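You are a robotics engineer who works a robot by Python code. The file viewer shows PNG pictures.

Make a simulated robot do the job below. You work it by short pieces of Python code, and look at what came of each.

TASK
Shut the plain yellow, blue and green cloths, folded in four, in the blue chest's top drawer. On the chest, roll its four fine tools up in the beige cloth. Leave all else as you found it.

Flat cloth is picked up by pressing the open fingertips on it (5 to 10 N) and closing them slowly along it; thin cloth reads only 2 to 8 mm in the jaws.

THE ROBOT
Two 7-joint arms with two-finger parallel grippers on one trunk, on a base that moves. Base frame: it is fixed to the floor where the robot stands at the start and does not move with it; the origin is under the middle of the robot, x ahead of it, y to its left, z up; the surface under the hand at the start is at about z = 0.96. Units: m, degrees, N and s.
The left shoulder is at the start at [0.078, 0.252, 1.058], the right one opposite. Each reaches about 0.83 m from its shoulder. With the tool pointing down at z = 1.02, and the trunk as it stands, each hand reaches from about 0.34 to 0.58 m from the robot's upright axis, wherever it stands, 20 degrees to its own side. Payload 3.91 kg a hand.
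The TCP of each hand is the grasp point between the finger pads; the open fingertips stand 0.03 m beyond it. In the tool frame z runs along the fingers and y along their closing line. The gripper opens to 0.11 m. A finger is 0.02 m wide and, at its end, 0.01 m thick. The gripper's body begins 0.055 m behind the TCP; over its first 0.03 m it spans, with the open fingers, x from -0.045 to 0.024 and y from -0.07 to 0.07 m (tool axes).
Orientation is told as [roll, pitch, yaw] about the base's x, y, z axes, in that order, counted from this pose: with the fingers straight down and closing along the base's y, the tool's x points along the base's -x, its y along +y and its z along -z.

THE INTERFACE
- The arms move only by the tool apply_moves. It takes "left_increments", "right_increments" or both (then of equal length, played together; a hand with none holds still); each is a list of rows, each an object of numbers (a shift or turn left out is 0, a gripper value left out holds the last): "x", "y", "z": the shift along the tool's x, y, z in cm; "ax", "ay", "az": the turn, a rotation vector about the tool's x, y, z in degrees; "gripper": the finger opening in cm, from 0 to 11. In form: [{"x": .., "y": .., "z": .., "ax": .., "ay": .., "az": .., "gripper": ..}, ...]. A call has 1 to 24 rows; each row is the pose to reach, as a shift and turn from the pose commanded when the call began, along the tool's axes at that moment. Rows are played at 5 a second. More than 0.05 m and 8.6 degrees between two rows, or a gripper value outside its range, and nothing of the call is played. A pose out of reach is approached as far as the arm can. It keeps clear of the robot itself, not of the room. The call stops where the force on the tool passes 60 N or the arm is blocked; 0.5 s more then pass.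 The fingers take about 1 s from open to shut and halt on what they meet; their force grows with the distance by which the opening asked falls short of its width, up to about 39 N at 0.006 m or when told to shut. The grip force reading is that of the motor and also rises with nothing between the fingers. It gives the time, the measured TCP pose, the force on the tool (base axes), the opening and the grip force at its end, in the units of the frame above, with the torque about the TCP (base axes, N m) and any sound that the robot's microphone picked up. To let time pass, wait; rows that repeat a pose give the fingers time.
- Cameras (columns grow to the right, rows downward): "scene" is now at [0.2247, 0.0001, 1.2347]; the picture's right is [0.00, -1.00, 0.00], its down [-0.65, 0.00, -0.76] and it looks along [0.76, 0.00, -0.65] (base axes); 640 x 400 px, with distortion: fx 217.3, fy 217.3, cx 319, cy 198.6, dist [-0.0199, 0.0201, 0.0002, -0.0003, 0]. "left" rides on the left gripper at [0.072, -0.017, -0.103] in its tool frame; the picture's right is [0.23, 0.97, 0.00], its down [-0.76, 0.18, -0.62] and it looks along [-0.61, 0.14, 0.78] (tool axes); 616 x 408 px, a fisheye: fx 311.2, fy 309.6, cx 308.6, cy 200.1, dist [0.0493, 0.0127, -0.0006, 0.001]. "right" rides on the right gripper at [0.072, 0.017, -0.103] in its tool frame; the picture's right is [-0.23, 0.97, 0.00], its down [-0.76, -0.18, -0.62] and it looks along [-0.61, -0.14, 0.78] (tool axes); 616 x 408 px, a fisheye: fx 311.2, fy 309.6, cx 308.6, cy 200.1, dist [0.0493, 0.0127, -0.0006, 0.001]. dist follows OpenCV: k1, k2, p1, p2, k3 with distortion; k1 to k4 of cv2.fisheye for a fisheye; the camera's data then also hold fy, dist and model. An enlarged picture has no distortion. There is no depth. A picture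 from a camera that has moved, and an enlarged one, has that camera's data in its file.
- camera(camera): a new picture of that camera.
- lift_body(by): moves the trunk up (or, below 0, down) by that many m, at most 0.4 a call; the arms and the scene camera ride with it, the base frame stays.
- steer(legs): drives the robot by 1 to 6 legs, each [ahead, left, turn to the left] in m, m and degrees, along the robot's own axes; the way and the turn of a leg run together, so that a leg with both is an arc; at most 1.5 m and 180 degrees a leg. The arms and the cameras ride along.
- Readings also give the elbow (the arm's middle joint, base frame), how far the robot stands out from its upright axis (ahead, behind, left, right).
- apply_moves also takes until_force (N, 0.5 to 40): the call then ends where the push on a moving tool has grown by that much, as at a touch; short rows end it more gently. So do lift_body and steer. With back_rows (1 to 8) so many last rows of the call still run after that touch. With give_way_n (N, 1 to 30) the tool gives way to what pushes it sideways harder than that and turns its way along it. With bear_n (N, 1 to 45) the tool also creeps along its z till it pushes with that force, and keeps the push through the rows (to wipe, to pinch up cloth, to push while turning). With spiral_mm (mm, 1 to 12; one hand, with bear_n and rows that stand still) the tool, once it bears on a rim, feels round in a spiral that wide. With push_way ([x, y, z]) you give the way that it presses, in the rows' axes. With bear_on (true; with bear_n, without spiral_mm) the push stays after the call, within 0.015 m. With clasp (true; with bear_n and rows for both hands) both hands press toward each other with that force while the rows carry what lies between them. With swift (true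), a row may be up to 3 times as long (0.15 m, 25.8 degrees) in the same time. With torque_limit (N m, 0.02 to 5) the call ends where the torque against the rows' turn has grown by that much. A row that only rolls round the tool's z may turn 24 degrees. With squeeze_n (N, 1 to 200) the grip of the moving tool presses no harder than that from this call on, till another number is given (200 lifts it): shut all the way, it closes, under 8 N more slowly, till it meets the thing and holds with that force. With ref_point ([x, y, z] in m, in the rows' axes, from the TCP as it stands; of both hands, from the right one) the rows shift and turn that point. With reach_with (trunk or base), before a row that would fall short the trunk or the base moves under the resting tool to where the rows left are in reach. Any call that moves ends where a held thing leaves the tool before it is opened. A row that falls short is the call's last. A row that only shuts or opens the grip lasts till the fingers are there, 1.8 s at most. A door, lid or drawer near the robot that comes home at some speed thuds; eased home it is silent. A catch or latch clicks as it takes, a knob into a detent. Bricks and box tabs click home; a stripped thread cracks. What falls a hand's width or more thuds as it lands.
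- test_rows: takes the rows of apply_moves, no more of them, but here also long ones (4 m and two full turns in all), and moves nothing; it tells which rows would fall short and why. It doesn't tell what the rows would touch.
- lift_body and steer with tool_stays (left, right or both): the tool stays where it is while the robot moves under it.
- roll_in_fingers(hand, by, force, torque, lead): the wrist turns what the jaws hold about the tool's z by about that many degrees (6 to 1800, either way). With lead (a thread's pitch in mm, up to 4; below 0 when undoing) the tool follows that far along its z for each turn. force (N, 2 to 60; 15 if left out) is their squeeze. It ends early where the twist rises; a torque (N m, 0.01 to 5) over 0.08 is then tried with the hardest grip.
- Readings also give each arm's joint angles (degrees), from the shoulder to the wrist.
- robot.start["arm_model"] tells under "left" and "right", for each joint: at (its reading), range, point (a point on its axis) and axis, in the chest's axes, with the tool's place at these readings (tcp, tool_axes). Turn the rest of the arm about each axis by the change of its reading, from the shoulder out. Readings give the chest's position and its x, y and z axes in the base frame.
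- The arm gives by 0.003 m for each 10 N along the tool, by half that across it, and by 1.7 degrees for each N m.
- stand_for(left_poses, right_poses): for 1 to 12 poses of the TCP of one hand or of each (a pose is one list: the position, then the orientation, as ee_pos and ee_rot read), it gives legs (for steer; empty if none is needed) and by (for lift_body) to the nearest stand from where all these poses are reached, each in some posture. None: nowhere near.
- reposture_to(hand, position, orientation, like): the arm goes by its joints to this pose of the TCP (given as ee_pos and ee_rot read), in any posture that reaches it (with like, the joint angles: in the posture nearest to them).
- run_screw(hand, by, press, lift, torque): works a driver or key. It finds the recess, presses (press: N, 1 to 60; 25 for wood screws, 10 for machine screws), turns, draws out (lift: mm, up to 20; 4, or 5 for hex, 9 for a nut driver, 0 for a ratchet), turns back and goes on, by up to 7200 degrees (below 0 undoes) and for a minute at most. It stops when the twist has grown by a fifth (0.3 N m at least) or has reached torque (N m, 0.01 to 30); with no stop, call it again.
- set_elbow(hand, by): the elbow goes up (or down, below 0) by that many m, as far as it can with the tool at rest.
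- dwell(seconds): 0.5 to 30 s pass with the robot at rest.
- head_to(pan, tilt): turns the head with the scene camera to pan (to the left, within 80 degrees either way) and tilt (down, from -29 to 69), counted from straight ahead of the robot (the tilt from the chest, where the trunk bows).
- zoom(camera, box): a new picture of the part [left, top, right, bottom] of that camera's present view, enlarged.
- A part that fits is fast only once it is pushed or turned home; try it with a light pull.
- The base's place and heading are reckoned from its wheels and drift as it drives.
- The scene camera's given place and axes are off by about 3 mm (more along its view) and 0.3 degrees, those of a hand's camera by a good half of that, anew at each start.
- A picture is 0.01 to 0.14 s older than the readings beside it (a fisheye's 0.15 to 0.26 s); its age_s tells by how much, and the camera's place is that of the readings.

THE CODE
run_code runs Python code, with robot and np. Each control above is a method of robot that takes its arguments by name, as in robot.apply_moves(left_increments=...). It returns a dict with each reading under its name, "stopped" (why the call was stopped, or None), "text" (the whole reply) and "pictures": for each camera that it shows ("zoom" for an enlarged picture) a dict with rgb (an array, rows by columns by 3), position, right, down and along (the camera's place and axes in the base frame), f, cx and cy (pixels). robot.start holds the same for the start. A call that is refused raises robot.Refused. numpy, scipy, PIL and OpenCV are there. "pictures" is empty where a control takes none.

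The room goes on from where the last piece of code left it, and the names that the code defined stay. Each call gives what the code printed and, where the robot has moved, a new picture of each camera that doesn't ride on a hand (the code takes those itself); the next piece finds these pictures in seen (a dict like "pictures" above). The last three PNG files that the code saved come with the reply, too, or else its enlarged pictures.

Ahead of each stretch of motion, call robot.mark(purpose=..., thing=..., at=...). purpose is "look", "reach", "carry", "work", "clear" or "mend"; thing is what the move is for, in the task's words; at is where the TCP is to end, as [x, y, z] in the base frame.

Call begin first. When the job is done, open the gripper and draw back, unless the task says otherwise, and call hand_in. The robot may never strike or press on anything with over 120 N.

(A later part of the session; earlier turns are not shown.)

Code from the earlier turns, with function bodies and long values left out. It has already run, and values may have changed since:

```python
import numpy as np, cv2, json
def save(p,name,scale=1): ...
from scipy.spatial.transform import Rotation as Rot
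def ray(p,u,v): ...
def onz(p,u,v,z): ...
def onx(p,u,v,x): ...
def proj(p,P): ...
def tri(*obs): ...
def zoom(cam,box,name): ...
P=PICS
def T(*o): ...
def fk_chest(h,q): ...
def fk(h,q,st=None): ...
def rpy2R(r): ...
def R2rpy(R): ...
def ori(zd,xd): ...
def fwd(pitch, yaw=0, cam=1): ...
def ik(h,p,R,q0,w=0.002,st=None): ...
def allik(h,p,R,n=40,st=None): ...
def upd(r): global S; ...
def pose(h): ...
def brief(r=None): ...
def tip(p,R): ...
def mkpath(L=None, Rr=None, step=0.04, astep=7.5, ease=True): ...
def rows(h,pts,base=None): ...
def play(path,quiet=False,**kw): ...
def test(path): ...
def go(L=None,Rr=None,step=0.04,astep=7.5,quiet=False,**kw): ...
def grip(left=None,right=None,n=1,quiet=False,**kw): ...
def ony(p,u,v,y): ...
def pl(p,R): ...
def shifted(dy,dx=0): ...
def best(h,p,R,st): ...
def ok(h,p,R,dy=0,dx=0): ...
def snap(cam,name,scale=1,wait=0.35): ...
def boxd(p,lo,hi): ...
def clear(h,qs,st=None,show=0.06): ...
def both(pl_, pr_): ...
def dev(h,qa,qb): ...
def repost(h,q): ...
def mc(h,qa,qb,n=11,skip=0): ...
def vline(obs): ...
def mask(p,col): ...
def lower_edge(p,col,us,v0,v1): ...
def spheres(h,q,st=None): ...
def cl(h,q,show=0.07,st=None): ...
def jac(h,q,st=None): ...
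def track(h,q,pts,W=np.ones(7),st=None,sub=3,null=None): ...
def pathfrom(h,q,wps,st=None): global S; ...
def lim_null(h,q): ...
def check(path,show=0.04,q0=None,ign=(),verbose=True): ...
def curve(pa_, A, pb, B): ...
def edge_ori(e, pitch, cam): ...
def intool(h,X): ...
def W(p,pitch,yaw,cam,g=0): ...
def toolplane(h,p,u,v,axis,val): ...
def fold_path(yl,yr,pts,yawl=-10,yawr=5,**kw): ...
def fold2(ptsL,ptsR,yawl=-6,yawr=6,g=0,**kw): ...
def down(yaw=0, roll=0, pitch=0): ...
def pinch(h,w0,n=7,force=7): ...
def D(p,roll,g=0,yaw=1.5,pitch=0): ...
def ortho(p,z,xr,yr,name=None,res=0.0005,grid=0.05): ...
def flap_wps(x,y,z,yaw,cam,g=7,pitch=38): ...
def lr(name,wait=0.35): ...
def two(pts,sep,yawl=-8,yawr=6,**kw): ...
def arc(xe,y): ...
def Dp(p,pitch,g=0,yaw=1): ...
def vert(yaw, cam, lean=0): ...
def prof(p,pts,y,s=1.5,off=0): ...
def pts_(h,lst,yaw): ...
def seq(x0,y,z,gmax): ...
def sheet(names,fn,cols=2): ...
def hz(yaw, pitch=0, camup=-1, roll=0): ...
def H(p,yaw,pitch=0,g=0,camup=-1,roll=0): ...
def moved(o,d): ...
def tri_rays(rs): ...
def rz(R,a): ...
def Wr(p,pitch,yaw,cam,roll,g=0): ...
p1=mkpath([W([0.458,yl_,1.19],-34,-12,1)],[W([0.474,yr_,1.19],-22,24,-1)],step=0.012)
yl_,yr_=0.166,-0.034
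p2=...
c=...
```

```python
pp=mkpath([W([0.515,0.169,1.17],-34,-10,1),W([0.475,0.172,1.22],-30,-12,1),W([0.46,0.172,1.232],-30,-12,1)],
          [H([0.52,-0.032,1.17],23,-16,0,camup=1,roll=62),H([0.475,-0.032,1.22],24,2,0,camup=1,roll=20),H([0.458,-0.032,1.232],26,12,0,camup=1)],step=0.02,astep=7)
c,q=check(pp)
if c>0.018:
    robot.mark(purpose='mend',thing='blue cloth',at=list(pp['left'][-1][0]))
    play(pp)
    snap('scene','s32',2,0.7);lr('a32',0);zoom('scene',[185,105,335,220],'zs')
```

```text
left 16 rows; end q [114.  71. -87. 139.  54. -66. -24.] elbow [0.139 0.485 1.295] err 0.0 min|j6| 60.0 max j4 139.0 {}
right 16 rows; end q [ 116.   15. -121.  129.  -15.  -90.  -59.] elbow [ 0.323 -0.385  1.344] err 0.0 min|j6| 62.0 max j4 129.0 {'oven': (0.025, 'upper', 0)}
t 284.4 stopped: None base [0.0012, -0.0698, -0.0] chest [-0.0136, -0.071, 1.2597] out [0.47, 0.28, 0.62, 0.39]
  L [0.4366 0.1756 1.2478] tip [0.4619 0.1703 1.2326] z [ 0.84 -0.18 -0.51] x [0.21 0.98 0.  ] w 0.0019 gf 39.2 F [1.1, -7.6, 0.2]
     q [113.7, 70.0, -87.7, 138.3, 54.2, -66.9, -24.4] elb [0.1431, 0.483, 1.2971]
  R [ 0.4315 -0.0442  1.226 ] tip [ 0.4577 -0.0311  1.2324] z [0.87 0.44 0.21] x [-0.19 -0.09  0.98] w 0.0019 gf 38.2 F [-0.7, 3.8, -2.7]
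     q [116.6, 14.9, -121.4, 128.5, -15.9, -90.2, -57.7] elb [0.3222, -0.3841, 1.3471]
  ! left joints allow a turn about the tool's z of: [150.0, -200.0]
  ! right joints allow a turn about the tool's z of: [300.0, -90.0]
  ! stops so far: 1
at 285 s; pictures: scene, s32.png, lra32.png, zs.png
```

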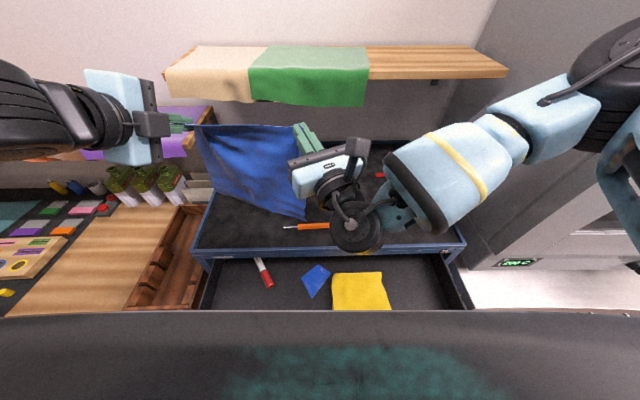

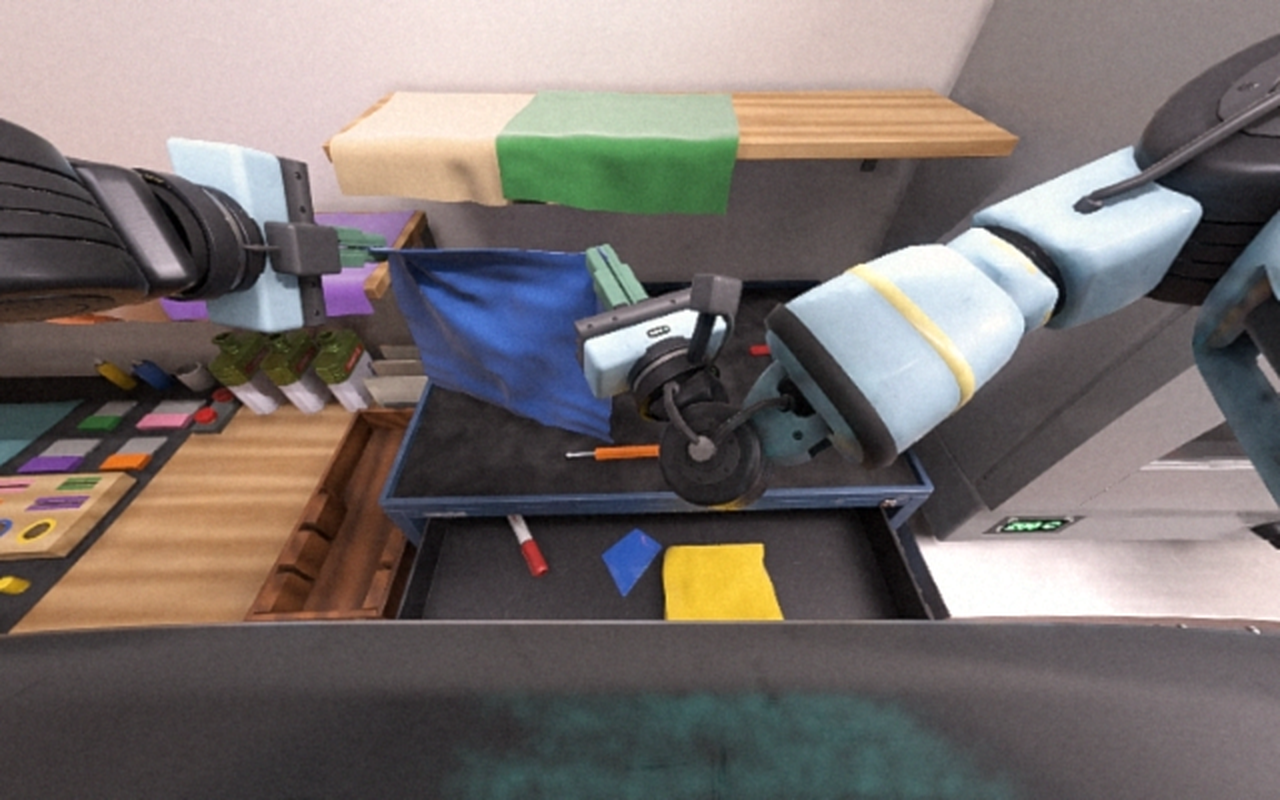

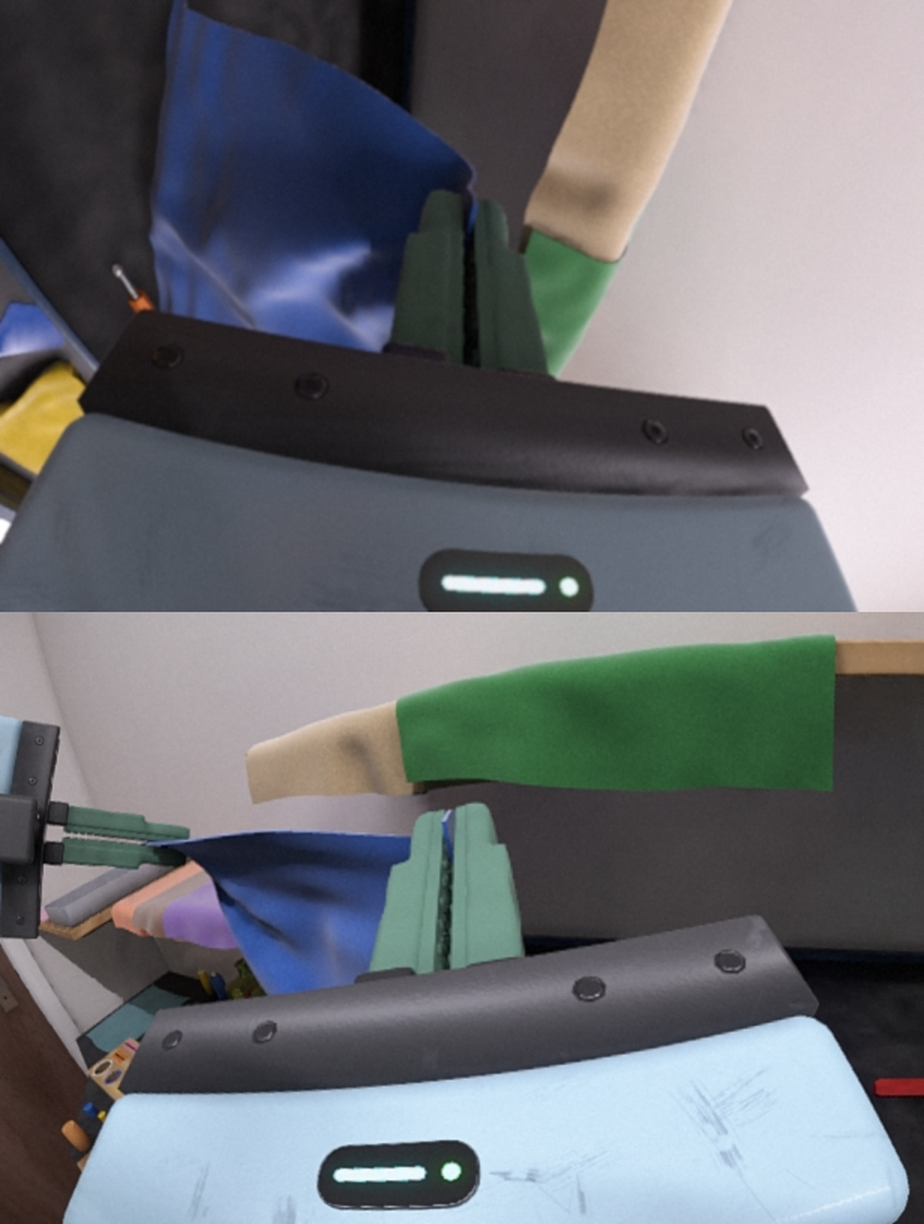

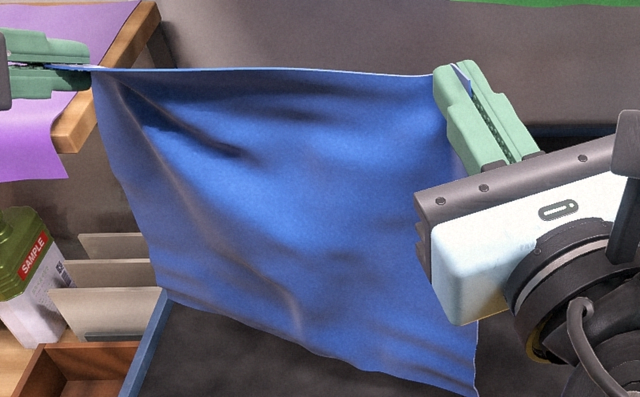

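```python
print('BL',T(('zs',167,299,1),('la32',186,8,1.5)))
for ya in (36,42,48):
    pp=mkpath([W([0.456,0.17,1.205],-34,-14,1)],[H([0.50,-0.022,1.212],ya,8,0,camup=1)],step=0.012,astep=4)
    c,q=check(pp)
```

```text
BL (array([0.4919, 0.2032, 1.0253]), [0.0011, 0.0011])
left 6 rows; end q [112.  71. -89. 138.  56. -65. -27.] elbow [0.138 0.486 1.29 ] err 0.0 min|j6| 65.0 max j4 138.0 {}
right 6 rows; end q [ 117.   19. -125.  121.  -22.  -69.  -50.] elbow [ 0.316 -0.41   1.348] err 0.0 min|j6| 69.0 max j4 128.0 {}
left 6 rows; end q [112.  71. -89. 138.  56. -65. -27.] elbow [0.138 0.486 1.29 ] err 0.0 min|j6| 65.0 max j4 138.0 {}
right 6 rows; end q [ 118.   22. -126.  120.  -29.  -62.  -45.] elbow [ 0.311 -0.426  1.348] err 0.0 min|j6| 62.0 max j4 128.0 {'oven': (0.031, 'upper', 5)}
left 7 rows; end q [112.  71. -89. 138.  56. -65. -27.] elbow [0.138 0.486 1.29 ] err 0.0 min|j6| 65.0 max j4 138.0 {}
right 7 rows; end q [ 118.   25. -127.  118.  -37.  -54.  -39.] elbow [ 0.306 -0.44   1.346] err 0.0 min|j6| 54.0 max j4 128.0 {'oven': (0.02, 'upper', 6)}
at 285 s; pictures: none, as the robot has not moved
```

```python
pp=mkpath([W([0.456,0.168,1.19],-35,-14,1)],[H([0.503,-0.019,1.208],42,8,0,camup=1)],step=0.011,astep=3.5)
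c,q=check(pp)
robot.mark(purpose='work',thing='blue cloth',at=list(pp['left'][-1][0]))
play(pp)
snap('scene','s33',2,0.7);snap('left','l33',1.5,0);zoom('scene',[195,125,335,235],'zs')
```

```text
left 6 rows; end q [110.  71. -90. 139.  54. -64. -26.] elbow [0.141 0.485 1.287] err 0.0 min|j6| 64.0 max j4 139.0 {}
right 6 rows; end q [ 117.   21. -126.  119.  -30.  -62.  -45.] elbow [ 0.313 -0.422  1.345] err 0.0 min|j6| 62.0 max j4 128.0 {'oven': (0.034, 'upper', 5)}
t 286.7 stopped: None base [0.0012, -0.0698, -0.0] chest [-0.0137, -0.0709, 1.2597] out [0.51, 0.28, 0.62, 0.42]
  L [0.4319 0.1743 1.2073] tip [0.4558 0.1683 1.1902] z [ 0.8  -0.2  -0.57] x [ 0.24  0.97 -0.  ] w 0.0019 gf 39.2 F [1.6, -5.4, 1.0]
     q [109.5, 71.0, -89.5, 138.9, 53.3, -64.4, -25.9] elb [0.1399, 0.4861, 1.285]
  R [ 0.4811 -0.039   1.2031] tip [ 0.5032 -0.0192  1.2073] z [0.74 0.66 0.14] x [-0.11 -0.09  0.99] w 0.0019 gf 39.2 F [-1.8, 1.9, -3.2]
     q [116.5, 21.8, -125.6, 118.6, -29.5, -61.7, -46.1] elb [0.313, -0.4239, 1.3419]
  ! left joints allow a turn about the tool's z of: [150.0, -200.0]
  ! right joints allow a turn about the tool's z of: [340.0, -150.0]
  ! stops so far: 1
at 287 s; pictures: scene, s33.png, l33.png, zs.png
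```

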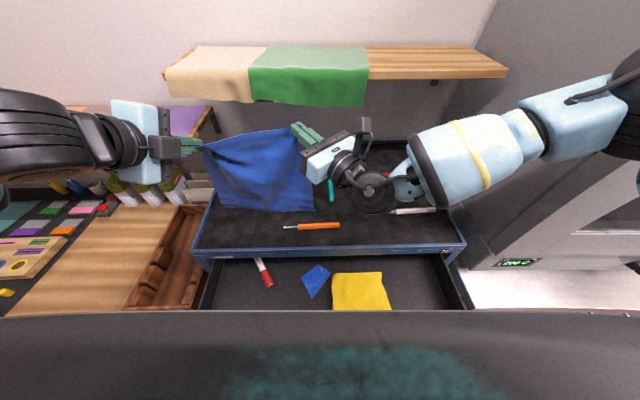

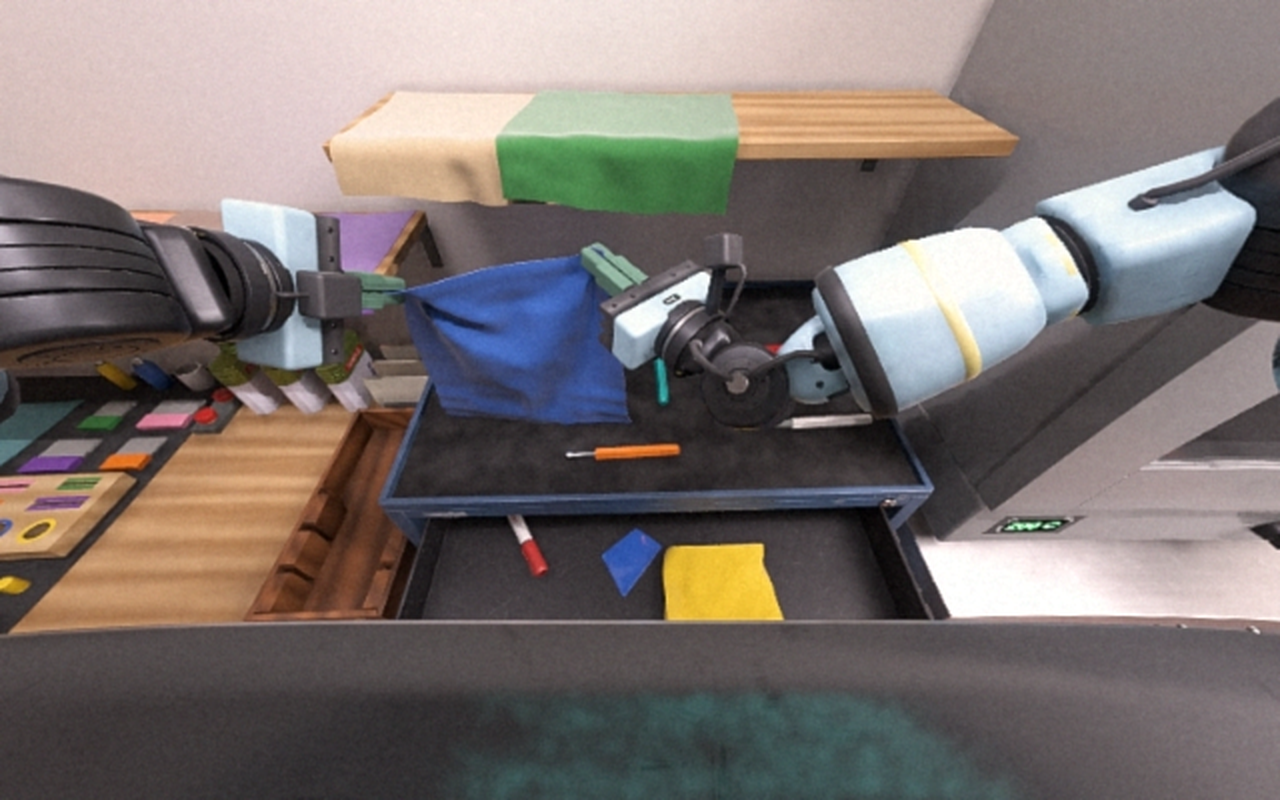

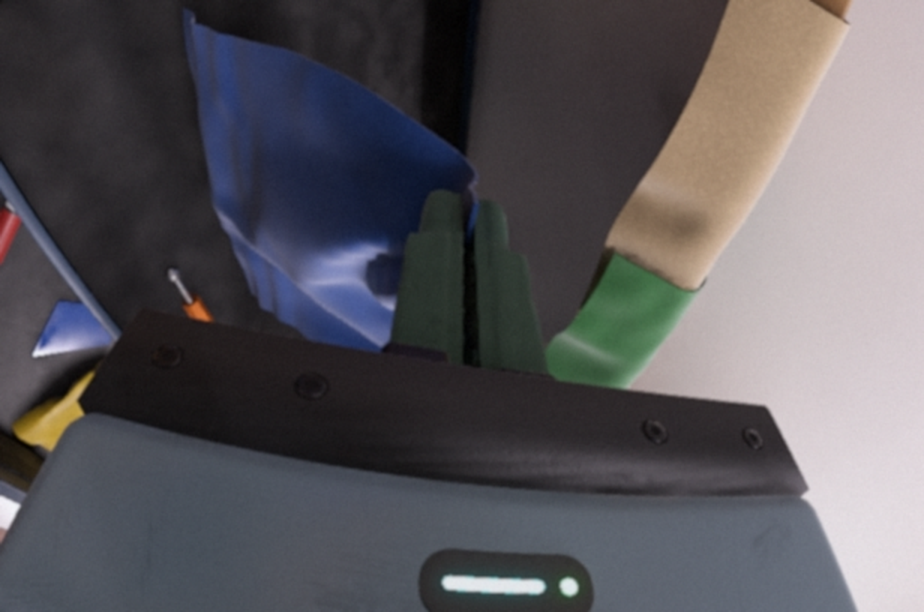

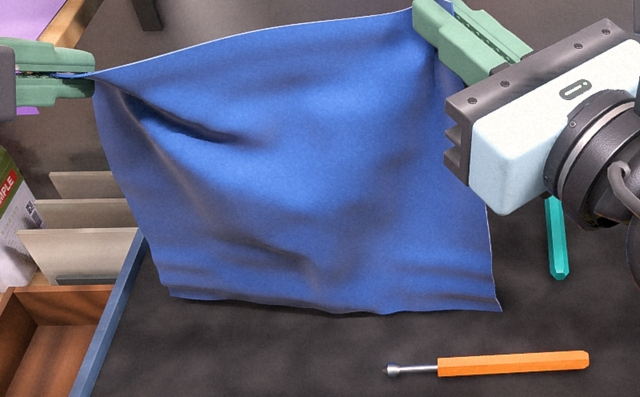

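```python
print('BL',T(('zs',170,296,1),('l33',186,8,1.5)),'BR',onz(P['zs'],501,311,0.96),onz(P['zs'],501,311,0.97))
print(curve(P['zs'],[(220,301),(280,307),(340,312),(400,311)],P['l33'],np.array([(186,8),(198,110),(215,205),(240,260),(262,308)])/1.5).round(3))
p2=mkpath([W([0.458,0.168,1.177],-36,-14,1),W([0.485,0.168,1.167],-37,-13,1),W([0.518,0.168,1.156],-38,-12,1),W([0.54,0.168,1.125],-40,-10,1)],
          [H([0.504,-0.020,1.202],42,7,0,camup=1),H([0.526,-0.021,1.194],42,6,0,camup=1),H([0.55,-0.024,1.178],42,4,0,camup=1),H([0.565,-0.027,1.14],42,0,0,camup=1)],step=[0.012,0.03,0.03,0.022],ease=False)
c,q=check(p2)
```

```text
BL (array([0.48  , 0.1986, 0.971 ]), [0.0024, 0.0024]) BR [ 0.477  -0.0596  0.96  ] [ 0.469  -0.0598  0.97  ]
[[0.465 0.15  0.987 0.   ]
 [0.461 0.105 0.985 0.   ]
 [0.458 0.06  0.983 0.   ]
 [0.463 0.016 0.978 0.   ]]
left 5 rows; end q [103.  59. -94. 121.  49. -61. -26.] elbow [0.2   0.453 1.272] err 0.0 min|j6| 61.0 max j4 138.0 {}
right 5 rows; end q [ 112.   20. -128.  105.  -33.  -49.  -40.] elbow [ 0.322 -0.415  1.316] err 0.0 min|j6| 49.0 max j4 119.0 {'oven': (0.032, 'upper', 0)}
at 287 s; pictures: none, as the robot has not moved
```

```python
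p1=mkpath([W([0.456,0.168,1.178],-36,-14,1)],[H([0.503,-0.020,1.197],42,7,0,camup=1)],step=0.007)
play(p1,quiet=True)
p2=mkpath([W([0.488,0.168,1.171],-37,-13,1),W([0.52,0.168,1.160],-38,-12,1),W([0.54,0.168,1.125],-40,-10,1)],
          [H([0.528,-0.022,1.190],42,6,0,camup=1),H([0.55,-0.025,1.177],42,4,0,camup=1),H([0.565,-0.028,1.14],42,0,0,camup=1)],step=[0.03,0.03,0.022],ease=False)
play(p2)
snap('scene','s34',2,0.4);snap('left','l34',1.5,0);zoom('scene',[205,130,335,230],'zs')
```

```text
t 289.7 stopped: None base [0.0012, -0.0698, -0.0] chest [-0.0142, -0.0712, 1.2601] out [0.57, 0.28, 0.59, 0.42]
  L [0.5166 0.1727 1.1438] tip [0.5392 0.1685 1.1245] z [ 0.75 -0.14 -0.64] x [ 0.18  0.98 -0.  ] w 0.0019 gf 38.7 F [0.9, -4.0, 0.7]
     q [103.5, 59.7, -95.3, 120.9, 48.9, -59.7, -26.1] elb [0.199, 0.453, 1.2737]
  R [ 0.5434 -0.0488  1.1398] tip [ 0.5657 -0.0288  1.1396] z [ 0.74  0.67 -0.01] x [0. 0. 1.] w 0.0019 gf 38.8 F [-0.8, 0.6, -2.5]
     q [109.6, 21.7, -125.7, 104.8, -32.1, -47.3, -43.0] elb [0.3208, -0.424, 1.306]
  ! left joints allow a turn about the tool's z of: [170.0, -280.0]
  ! right joints allow a turn about the tool's z of: [340.0, -150.0]
  ! stops so far: 1
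at 290 s; pictures: scene, s34.png, l34.png, zs.png
```

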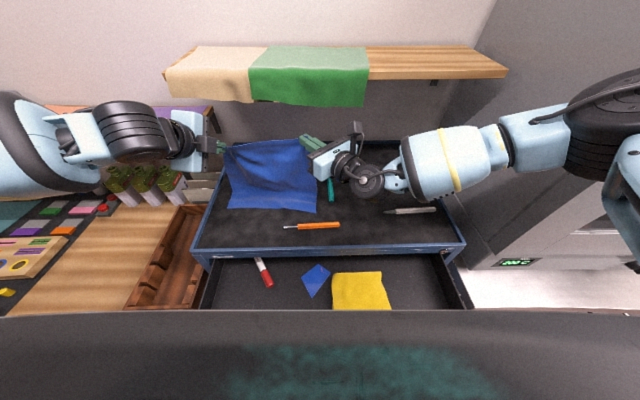

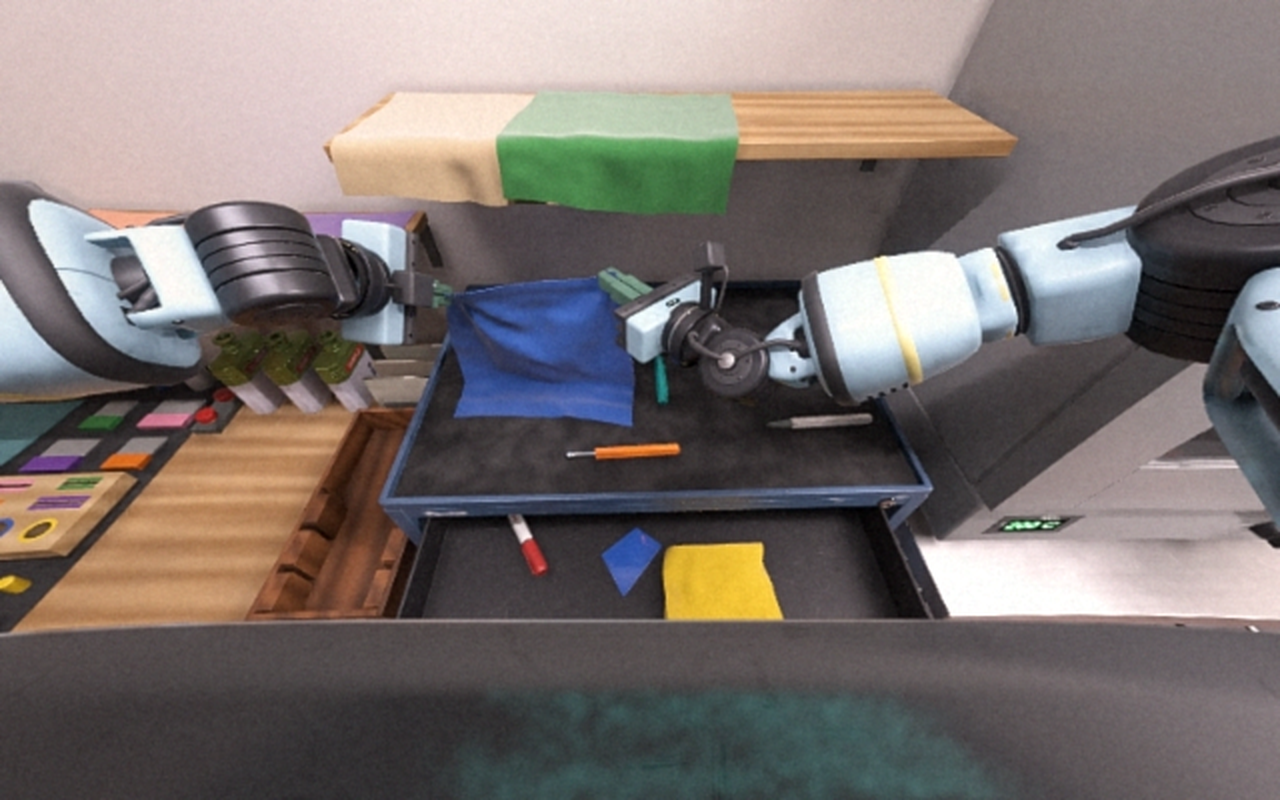

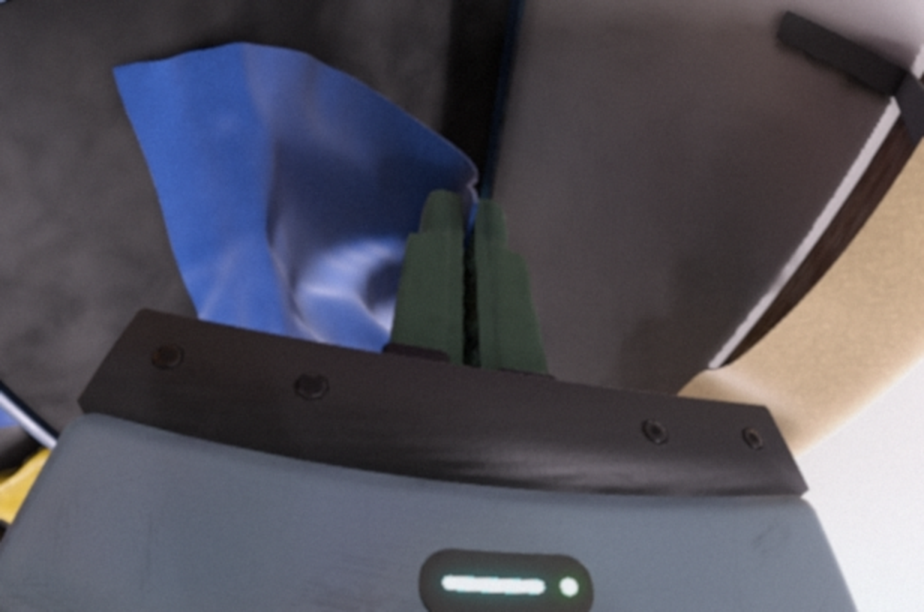

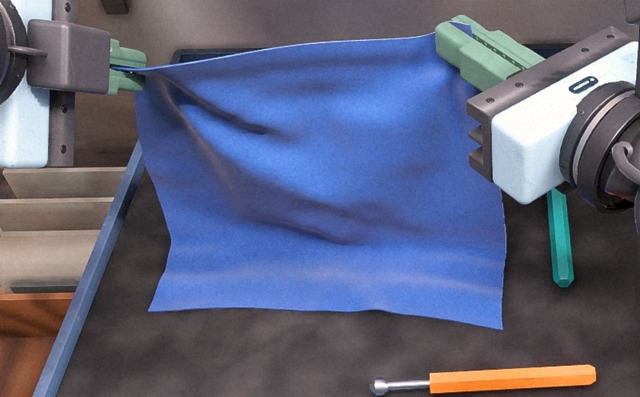

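```python
cL=onz(P['l34'],113/1.5,68/1.5,0.957);sL=onz(P['zs'],148,311,0.958);sR=onz(P['zs'],503,329,0.958);print(cL,sL,sR)
fL=cL[0]+0.128;fR=sR[0]+0.128;yl_=cL[1]-0.02;yr_=sR[1]+0.03
Lw=[W([fL-0.03,yl_,1.092],-42,-8,1),W([fL-0.014,yl_,1.055],-44,-7,1),W([fL-0.05,yl_,1.04],-48,-6,1),W([fL-0.085,yl_,1.01],-52,-5,1),W([fL-0.103,yl_,0.982],-55,-4,1)]
Rw_=[H([fR-0.005,yr_,1.108],42,-3,0,camup=1),H([fR+0.012,yr_,1.07],43,-6,0,camup=1),H([fR-0.025,yr_,1.058],45,-10,0,camup=1,roll=-10),H([fR-0.058,yr_,1.04],46,-15,0,camup=1,roll=-20),H([fR-0.072,yr_,1.025],47,-19,0,camup=1,roll=-28)]
p3=mkpath(Lw,Rw_,step=0.016,astep=5);c,q=check(p3,show=0.05);test(p3)
print([round(float(np.linalg.norm(a[0]+0.02*a[1][:,2]-b[0]-0.03*b[1][:,2])),3) for a,b in zip(p3['left'],p3['right'])]);a,b=pose('left'),pose('right');print(np.linalg.norm(a[0]+0.02*a[1][:,2]-b[0]-0.03*b[1][:,2]))
pe,Re,_=p3['right'][-1];print('lowest body',min((pe+Re@[x,y,z])[2] for x in(-0.045,0.024) for y in(-0.07,0.07) for z in(-0.055,-0.085)))
```

```text
[0.4811 0.1965 0.957 ] [0.4881 0.1953 0.958 ] [ 0.4718 -0.0622  0.958 ]
left 14 rows; end q [  93.   55. -102.  117.   47.  -62.  -19.] elbow [0.218 0.438 1.234] err 0.0 min|j6| 54.0 max j4 119.0 {'flaps': (0.018, 'body', 4), 'chest': (0.04, 'body', 13)}
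right 14 rows; end q [ 114.   14. -141.  105.  -28.  -41.  -63.] elbow [ 0.327 -0.383  1.325] err 0.0 min|j6| 37.0 max j4 105.0 {'oven': (0.031, 'upper', 0), 'flaps': (0.049, 'cam', 4), 'chest': (0.026, 'body', 13)}
14 rows: every row is in reach
[0.204, 0.208, 0.21, 0.211, 0.211, 0.211, 0.211, 0.211, 0.211, 0.211, 0.211, 0.212, 0.213, 0.214]
0.20176825891339742
lowest body 0.9840327565309822
at 290 s; pictures: scene
```

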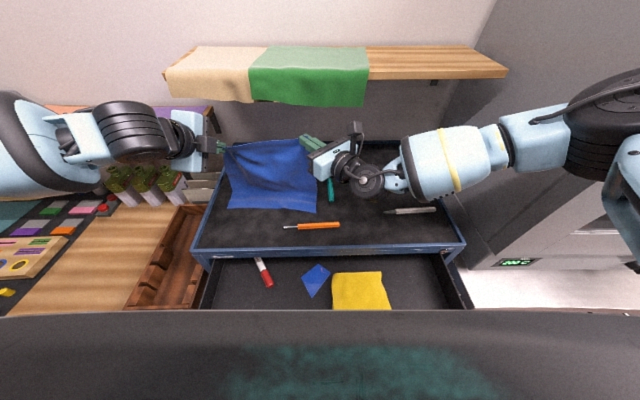

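```python
yl_=0.173;yr_=-0.0245
Lw=[W([fL-0.03,0.171,1.092],-42,-8,1),W([fL-0.014,yl_,1.055],-44,-7,1),W([fL-0.05,yl_,1.04],-48,-6,1),W([fL-0.085,yl_,1.01],-52,-5,1),W([fL-0.103,yl_,0.984],-55,-4,1)]
Rw_=[H([fR-0.005,-0.026,1.108],42,-3,0,camup=1),H([fR+0.012,yr_,1.07],43,-6,0,camup=1),H([fR-0.025,yr_,1.058],45,-10,0,camup=1,roll=-10),H([fR-0.058,yr_+0.001,1.04],46,-15,0,camup=1,roll=-20),H([fR-0.072,yr_+0.003,1.025],47,-19,0,camup=1,roll=-28)]
p3=mkpath(Lw,Rw_,step=0.014,astep=5);c,q=check(p3)
print([round(float(np.linalg.norm(a[0]+0.02*a[1][:,2]-b[0]-0.03*b[1][:,2])),3) for a,b in zip(p3['left'],p3['right'])])
robot.mark(purpose='work',thing='blue cloth',at=list(p3['left'][-1][0]))
play(p3)
snap('scene','s35',2,0.4);lr('a35',0);zoom('scene',[210,150,340,230],'zs')
```

```text
left 16 rows; end q [  93.   55. -102.  117.   47.  -63.  -19.] elbow [0.22  0.436 1.235] err 0.0 min|j6| 55.0 max j4 119.0 {'flaps': (0.017, 'body', 4)}
right 16 rows; end q [ 113.   12. -140.  105.  -27.  -41.  -64.] elbow [ 0.329 -0.374  1.325] err 0.0 min|j6| 37.0 max j4 105.0 {'oven': (0.031, 'upper', 0), 'chest': (0.026, 'body', 15)}
[0.201, 0.2, 0.2, 0.2, 0.2, 0.2, 0.2, 0.2, 0.2, 0.2, 0.2, 0.2, 0.2, 0.2, 0.2, 0.2]
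t 293.7 stopped: None base [0.0012, -0.0698, -0.0] chest [-0.0136, -0.0712, 1.2598] out [0.54, 0.28, 0.58, 0.42]
  L [0.4886 0.1741 1.0082] tip [0.5057 0.173  0.9836] z [ 0.57 -0.04 -0.82] x [0.07 1.   0.  ] w 0.0019 gf 38.8 F [0.0, -1.4, 0.9]
     q [94.0, 54.7, -102.2, 117.2, 46.9, -62.8, -18.3] elb [0.221, 0.436, 1.2361]
  R [ 0.5076 -0.0425  1.0345] tip [ 0.5271 -0.0219  1.0247] z [ 0.65  0.69 -0.33] x [-0.14  0.53  0.83] w 0.0019 gf 39.1 F [-0.3, -1.5, -2.5]
     q [105.3, 20.0, -128.4, 105.1, -20.7, -36.6, -82.0] elb [0.3268, -0.4148, 1.2801]
  ! left joints allow a turn about the tool's z of: [180.0, -270.0]
  ! right joints allow a turn about the tool's z of: [330.0, -110.0]
  ! stops so far: 1
at 294 s; pictures: scene, s35.png, lra35.png, zs.png
```

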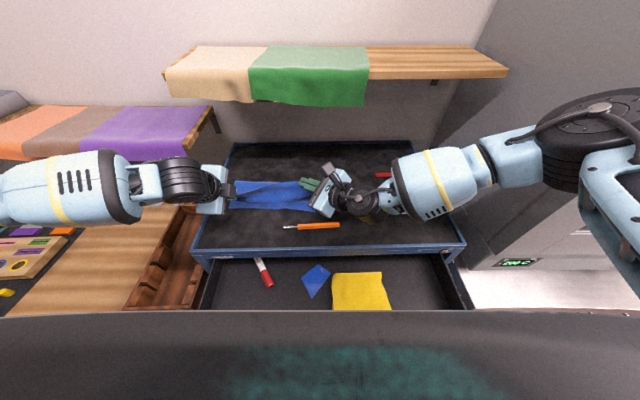

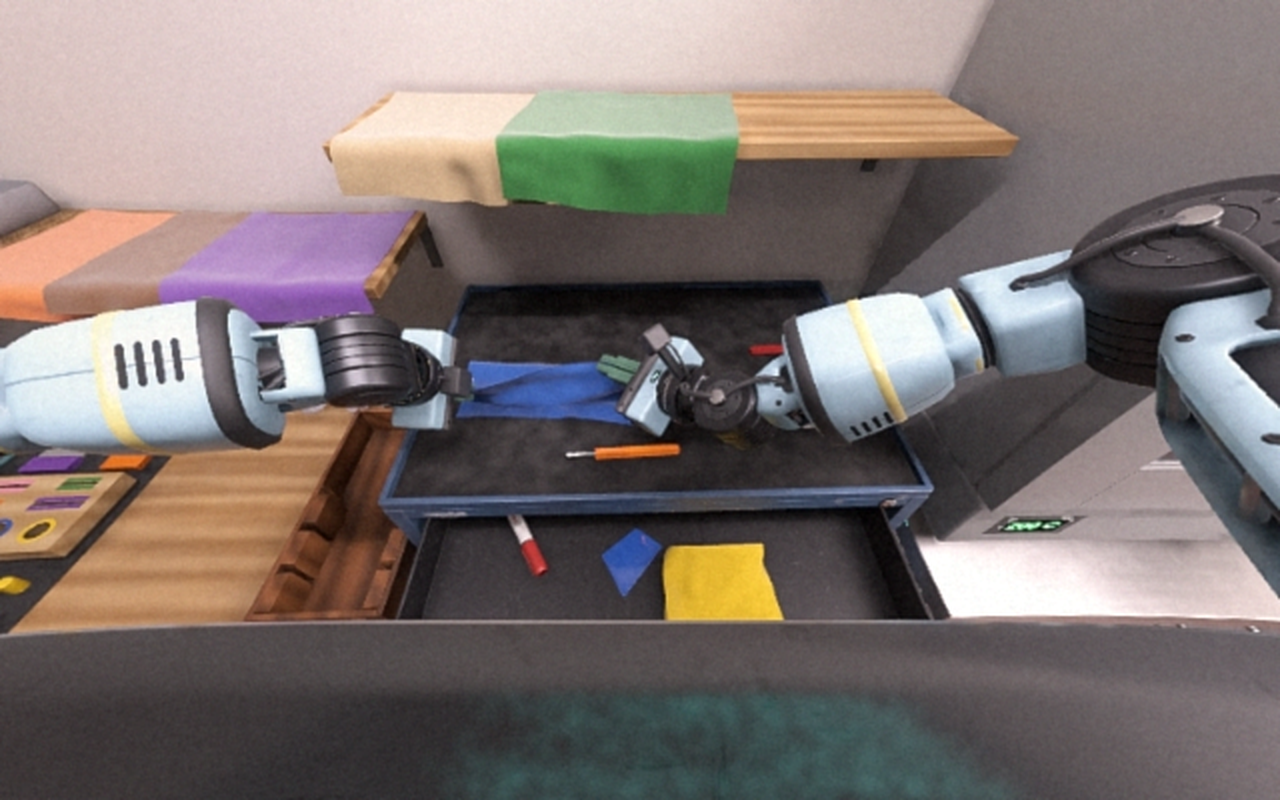

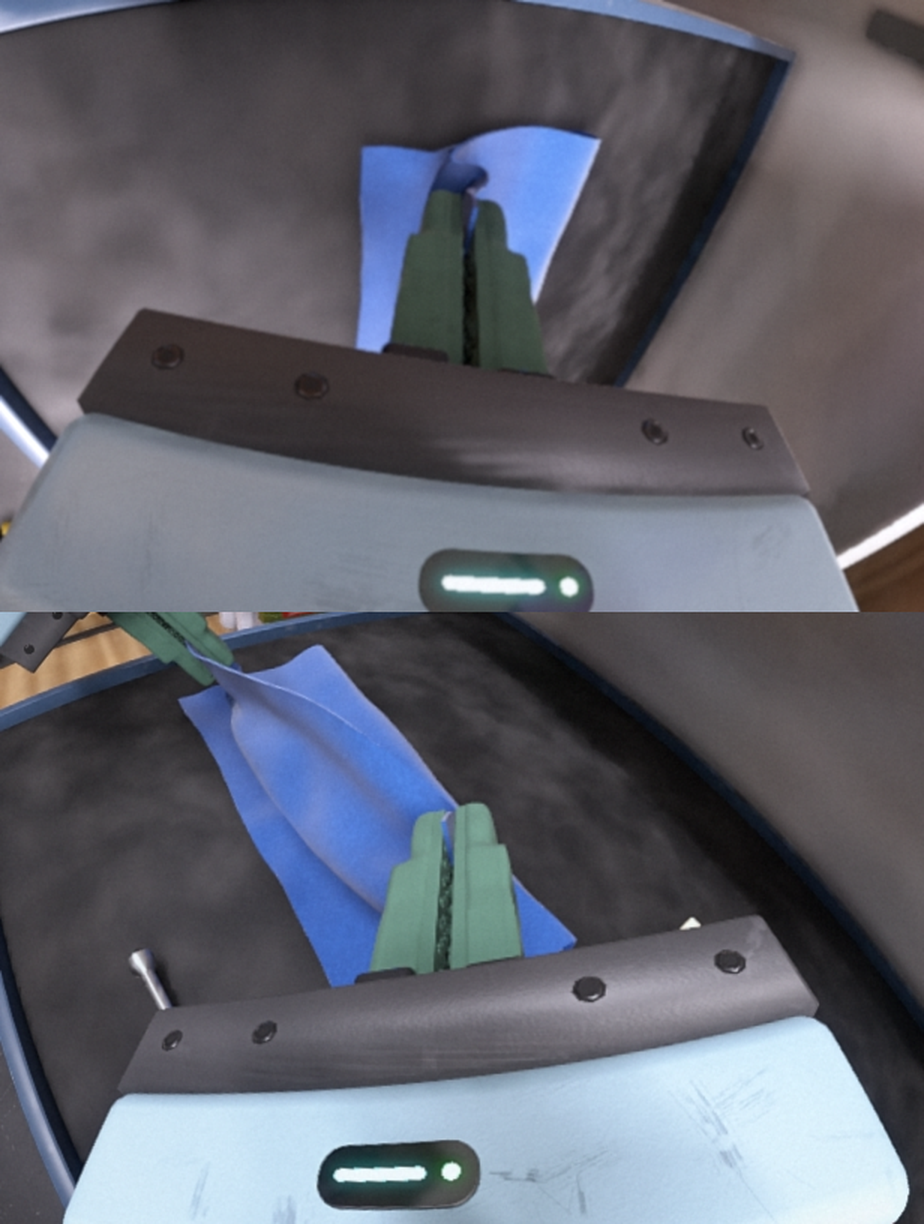

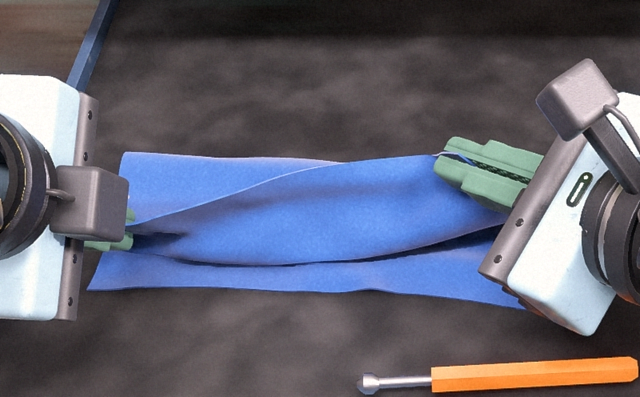

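```python
zoom('left',[220,60,420,200],'zl')
print('L fold',onz(P['la35'],600/1.5,139/1.5,0.961),'corner',onz(P['la35'],362/1.5,146/1.5,0.957))
for nm,u,v,z in [('foldL',320,646,0.961),('foldM',420,765,0.961),('foldR',577,942,0.961),('cornerL',179,700,0.957),('edgeM',262,860,0.957),('belly',280,820,0.965),('bellyR',378,912,0.975)]: print(nm,onz(P['ra35'],u/1.5,(v-612)/1.5,z).round(4))
for nm,u,v,z in [('foldL',122,153,0.961),('foldM',300,159,0.961),('cornerL',87,291,0.958),('belly',280,265,0.965),('edgeM',280,291,0.958)]: print(nm,onz(P['zs'],u,v,z).round(4))
print(curve(P['zs'],[(200,200),(280,175),(360,160)],P['ra35'],np.array([(215,665-612),(300,694-612),(360,730-612),(425,790-612)])/1.5).round(3))
```

```text
L fold [0.5934 0.1882 0.961 ] corner [0.48   0.1918 0.957 ]
foldL [0.5958 0.2143 0.961 ]
foldM [0.5858 0.0672 0.961 ]
foldR [ 0.585  -0.0646  0.961 ]
cornerL [0.485  0.1973 0.957 ]
edgeM [0.4822 0.0495 0.957 ]
belly [0.4978 0.0612 0.965 ]
bellyR [ 0.5073 -0.01    0.975 ]
foldL [0.6007 0.2002 0.961 ]
foldM [0.5952 0.0833 0.961 ]
cornerL [0.487  0.1916 0.958 ]
belly [0.5011 0.0802 0.965 ]
edgeM [0.4872 0.0792 0.958 ]
[[0.524 0.125 0.996 0.   ]
 [0.515 0.072 1.025 0.   ]
 [0.484 0.019 1.066 0.   ]]
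at 294 s; pictures: zl.png
```

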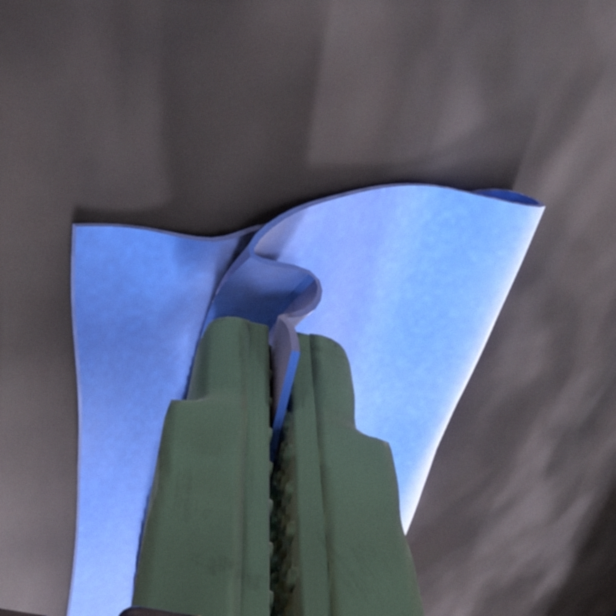

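```python
Lw=[W([0.525,yl_,1.03],-48,-5,1),W([0.565,yl_,1.07],-38,-7,1),W([0.605,yl_,1.078],-30,-7,1),W([0.624,yl_,1.062],-30,-7,1)]
Rw_=[H([0.545,yr_+0.002,1.06],45,-12,0,camup=1,roll=-16),H([0.582,yr_,1.088],43,-6,0,camup=1,roll=-4),H([0.617,yr_,1.092],42,-3,0,camup=1),H([0.634,yr_,1.076],42,-3,0,camup=1)]
p4=mkpath(Lw,Rw_,step=0.018,astep=5);c,q=check(p4);test(p4)
if c>0.012:
    robot.mark(purpose='mend',thing='blue cloth',at=list(p4['left'][-1][0]))
    play(p4)
    snap('scene','s36',2,0.4);lr('a36',0);zoom('scene',[210,130,340,230],'zs')
```

```text
left 11 rows; end q [ 92.  52. -97. 105.  25. -48. -14.] elbow [0.234 0.424 1.231] err 0.0 min|j6| 48.0 max j4 119.0 {'flaps': (0.027, 'body', 9)}
right 11 rows; end q [  87.   22. -103.   84.  -41.  -27.  -53.] elbow [ 0.319 -0.42   1.189] err 0.0 min|j6| 27.0 max j4 105.0 {'oven': (0.015, 'upper', 5), 'flaps': (0.039, 'cam', 9), 'chest': (0.032, 'body', 0)}
11 rows: every row is in reach
t 296.4 stopped: None base [0.0012, -0.0698, -0.0] chest [-0.0137, -0.0712, 1.2597] out [0.64, 0.28, 0.56, 0.42]
  L [0.5978 0.1764 1.0773] tip [0.6236 0.1731 1.0623] z [ 0.86 -0.11 -0.5 ] x [ 0.12  0.99 -0.01] w 0.0019 gf 39.2 F [0.2, -2.5, 1.5]
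     q [92.1, 51.8, -97.1, 105.1, 24.7, -47.8, -13.8] elb [0.2341, 0.4238, 1.2299]
  R [ 0.6125 -0.0443  1.0778] tip [ 0.6347 -0.0241  1.0762] z [ 0.74  0.67 -0.05] x [0.04 0.03 1.  ] w 0.0019 gf 38.7 F [-0.4, -1.2, -3.1]
     q [86.8, 21.9, -103.2, 83.3, -41.8, -26.2, -52.8] elb [0.319, -0.42, 1.1879]
  ! left joints allow a turn about the tool's z of: [200.0, -280.0]
  ! right joints allow a turn about the tool's z of: [310.0, -160.0]
  ! stops so far: 1
at 297 s; pictures: scene, s36.png, lra36.png, zs.png
```

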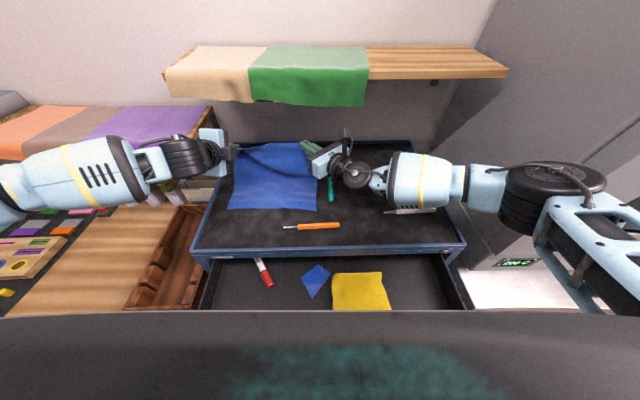

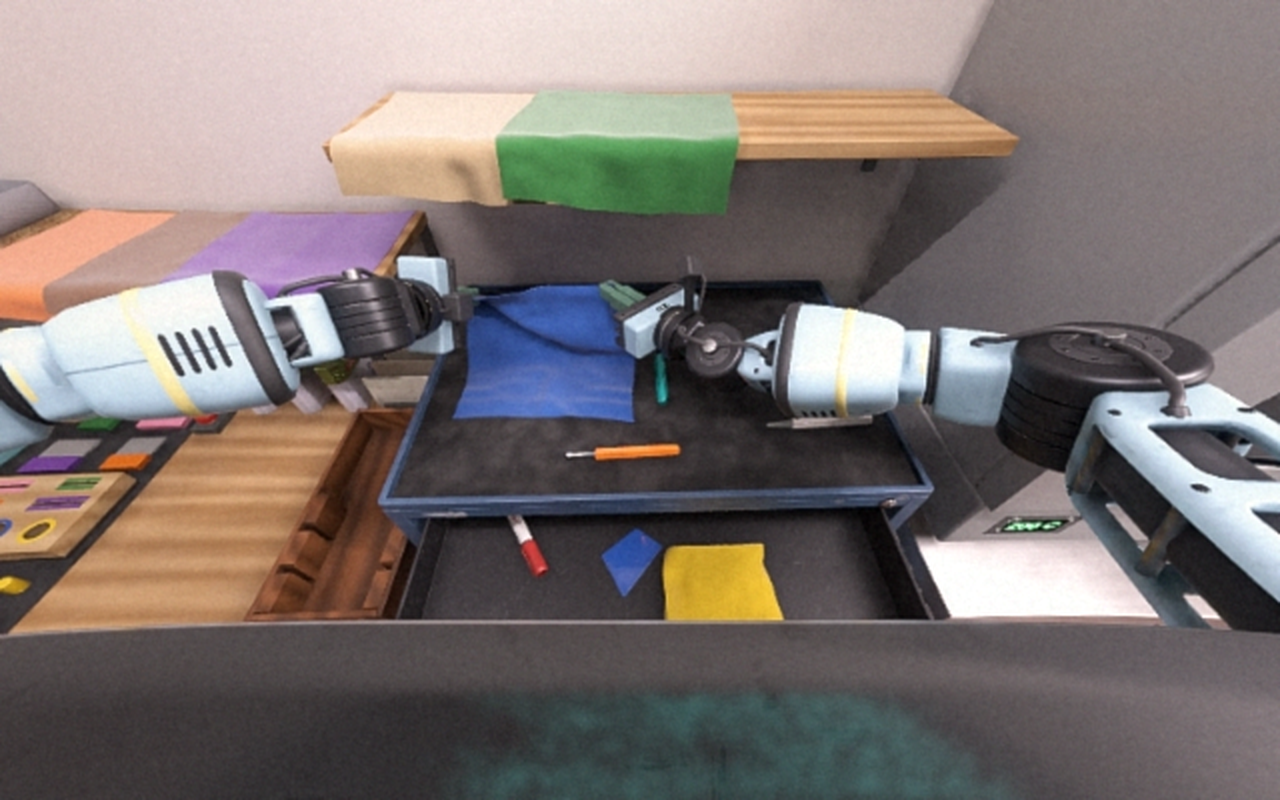

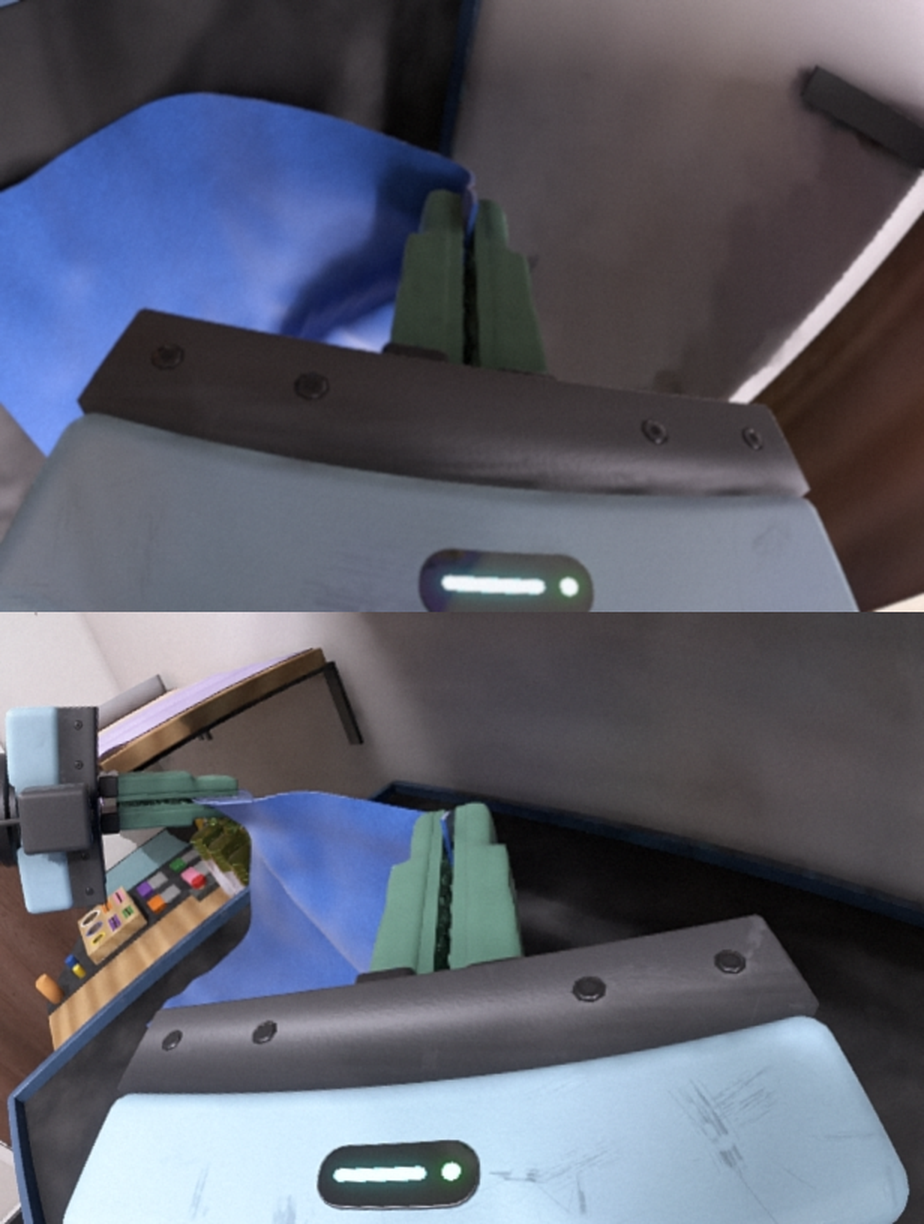

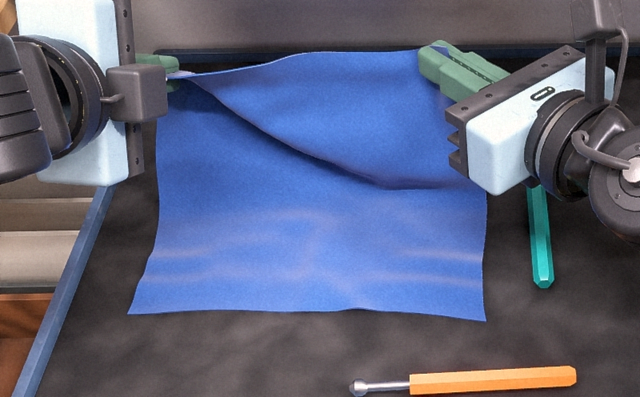

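```python
p4=mkpath([W([0.636,yl_,1.042],-34,-6,1)],[H([0.657,yr_,1.048],40,-8,0,camup=1)],step=0.012,astep=5);c,q=check(p4);test(p4)
play(p4)
snap('scene','s37',2,0.4);snap('left','l37',1.5,0);zoom('scene',[210,130,340,230],'zs')
```

```text
left 4 rows; end q [ 93.  49. -98. 100.  30. -48. -17.] elbow [0.247 0.411 1.23 ] err 0.0 min|j6| 48.0 max j4 104.0 {'flaps': (0.031, 'body', 0), 'shelfL': (0.037, 'cam', 3)}
right 4 rows; end q [  88.   18. -107.   77.  -35.  -24.  -54.] elbow [ 0.325 -0.399  1.193] err 0.0 min|j6| 24.0 max j4 82.0 {'oven': (0.037, 'upper', 0)}
4 rows: every row is in reach
t 298.0 stopped: None base [0.0012, -0.0698, -0.0] chest [-0.0136, -0.0712, 1.2597] out [0.66, 0.28, 0.55, 0.4]
  L [0.6123 0.1759 1.0586] tip [0.637  0.1733 1.0417] z [ 0.82 -0.09 -0.56] x [ 0.1   0.99 -0.  ] w 0.0019 gf 38.9 F [0.4, -2.3, 1.1]
     q [92.4, 48.5, -98.2, 99.7, 30.6, -47.6, -17.1] elb [0.2479, 0.4108, 1.229]
  R [ 0.6342 -0.0438  1.0521] tip [ 0.657  -0.0247  1.048 ] z [ 0.76  0.64 -0.14] x [0.1  0.09 0.99] w 0.0019 gf 38.7 F [-0.5, -1.5, -2.7]
     q [87.9, 18.1, -106.5, 76.7, -35.1, -24.3, -55.0] elb [0.325, -0.399, 1.1919]
  ! left joints allow a turn about the tool's z of: [200.0, -280.0]
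  ! right joints allow a turn about the tool's z of: [290.0, -160.0]
  ! stops so far: 1
at 298 s; pictures: scene, s37.png, l37.png, zs.png
```

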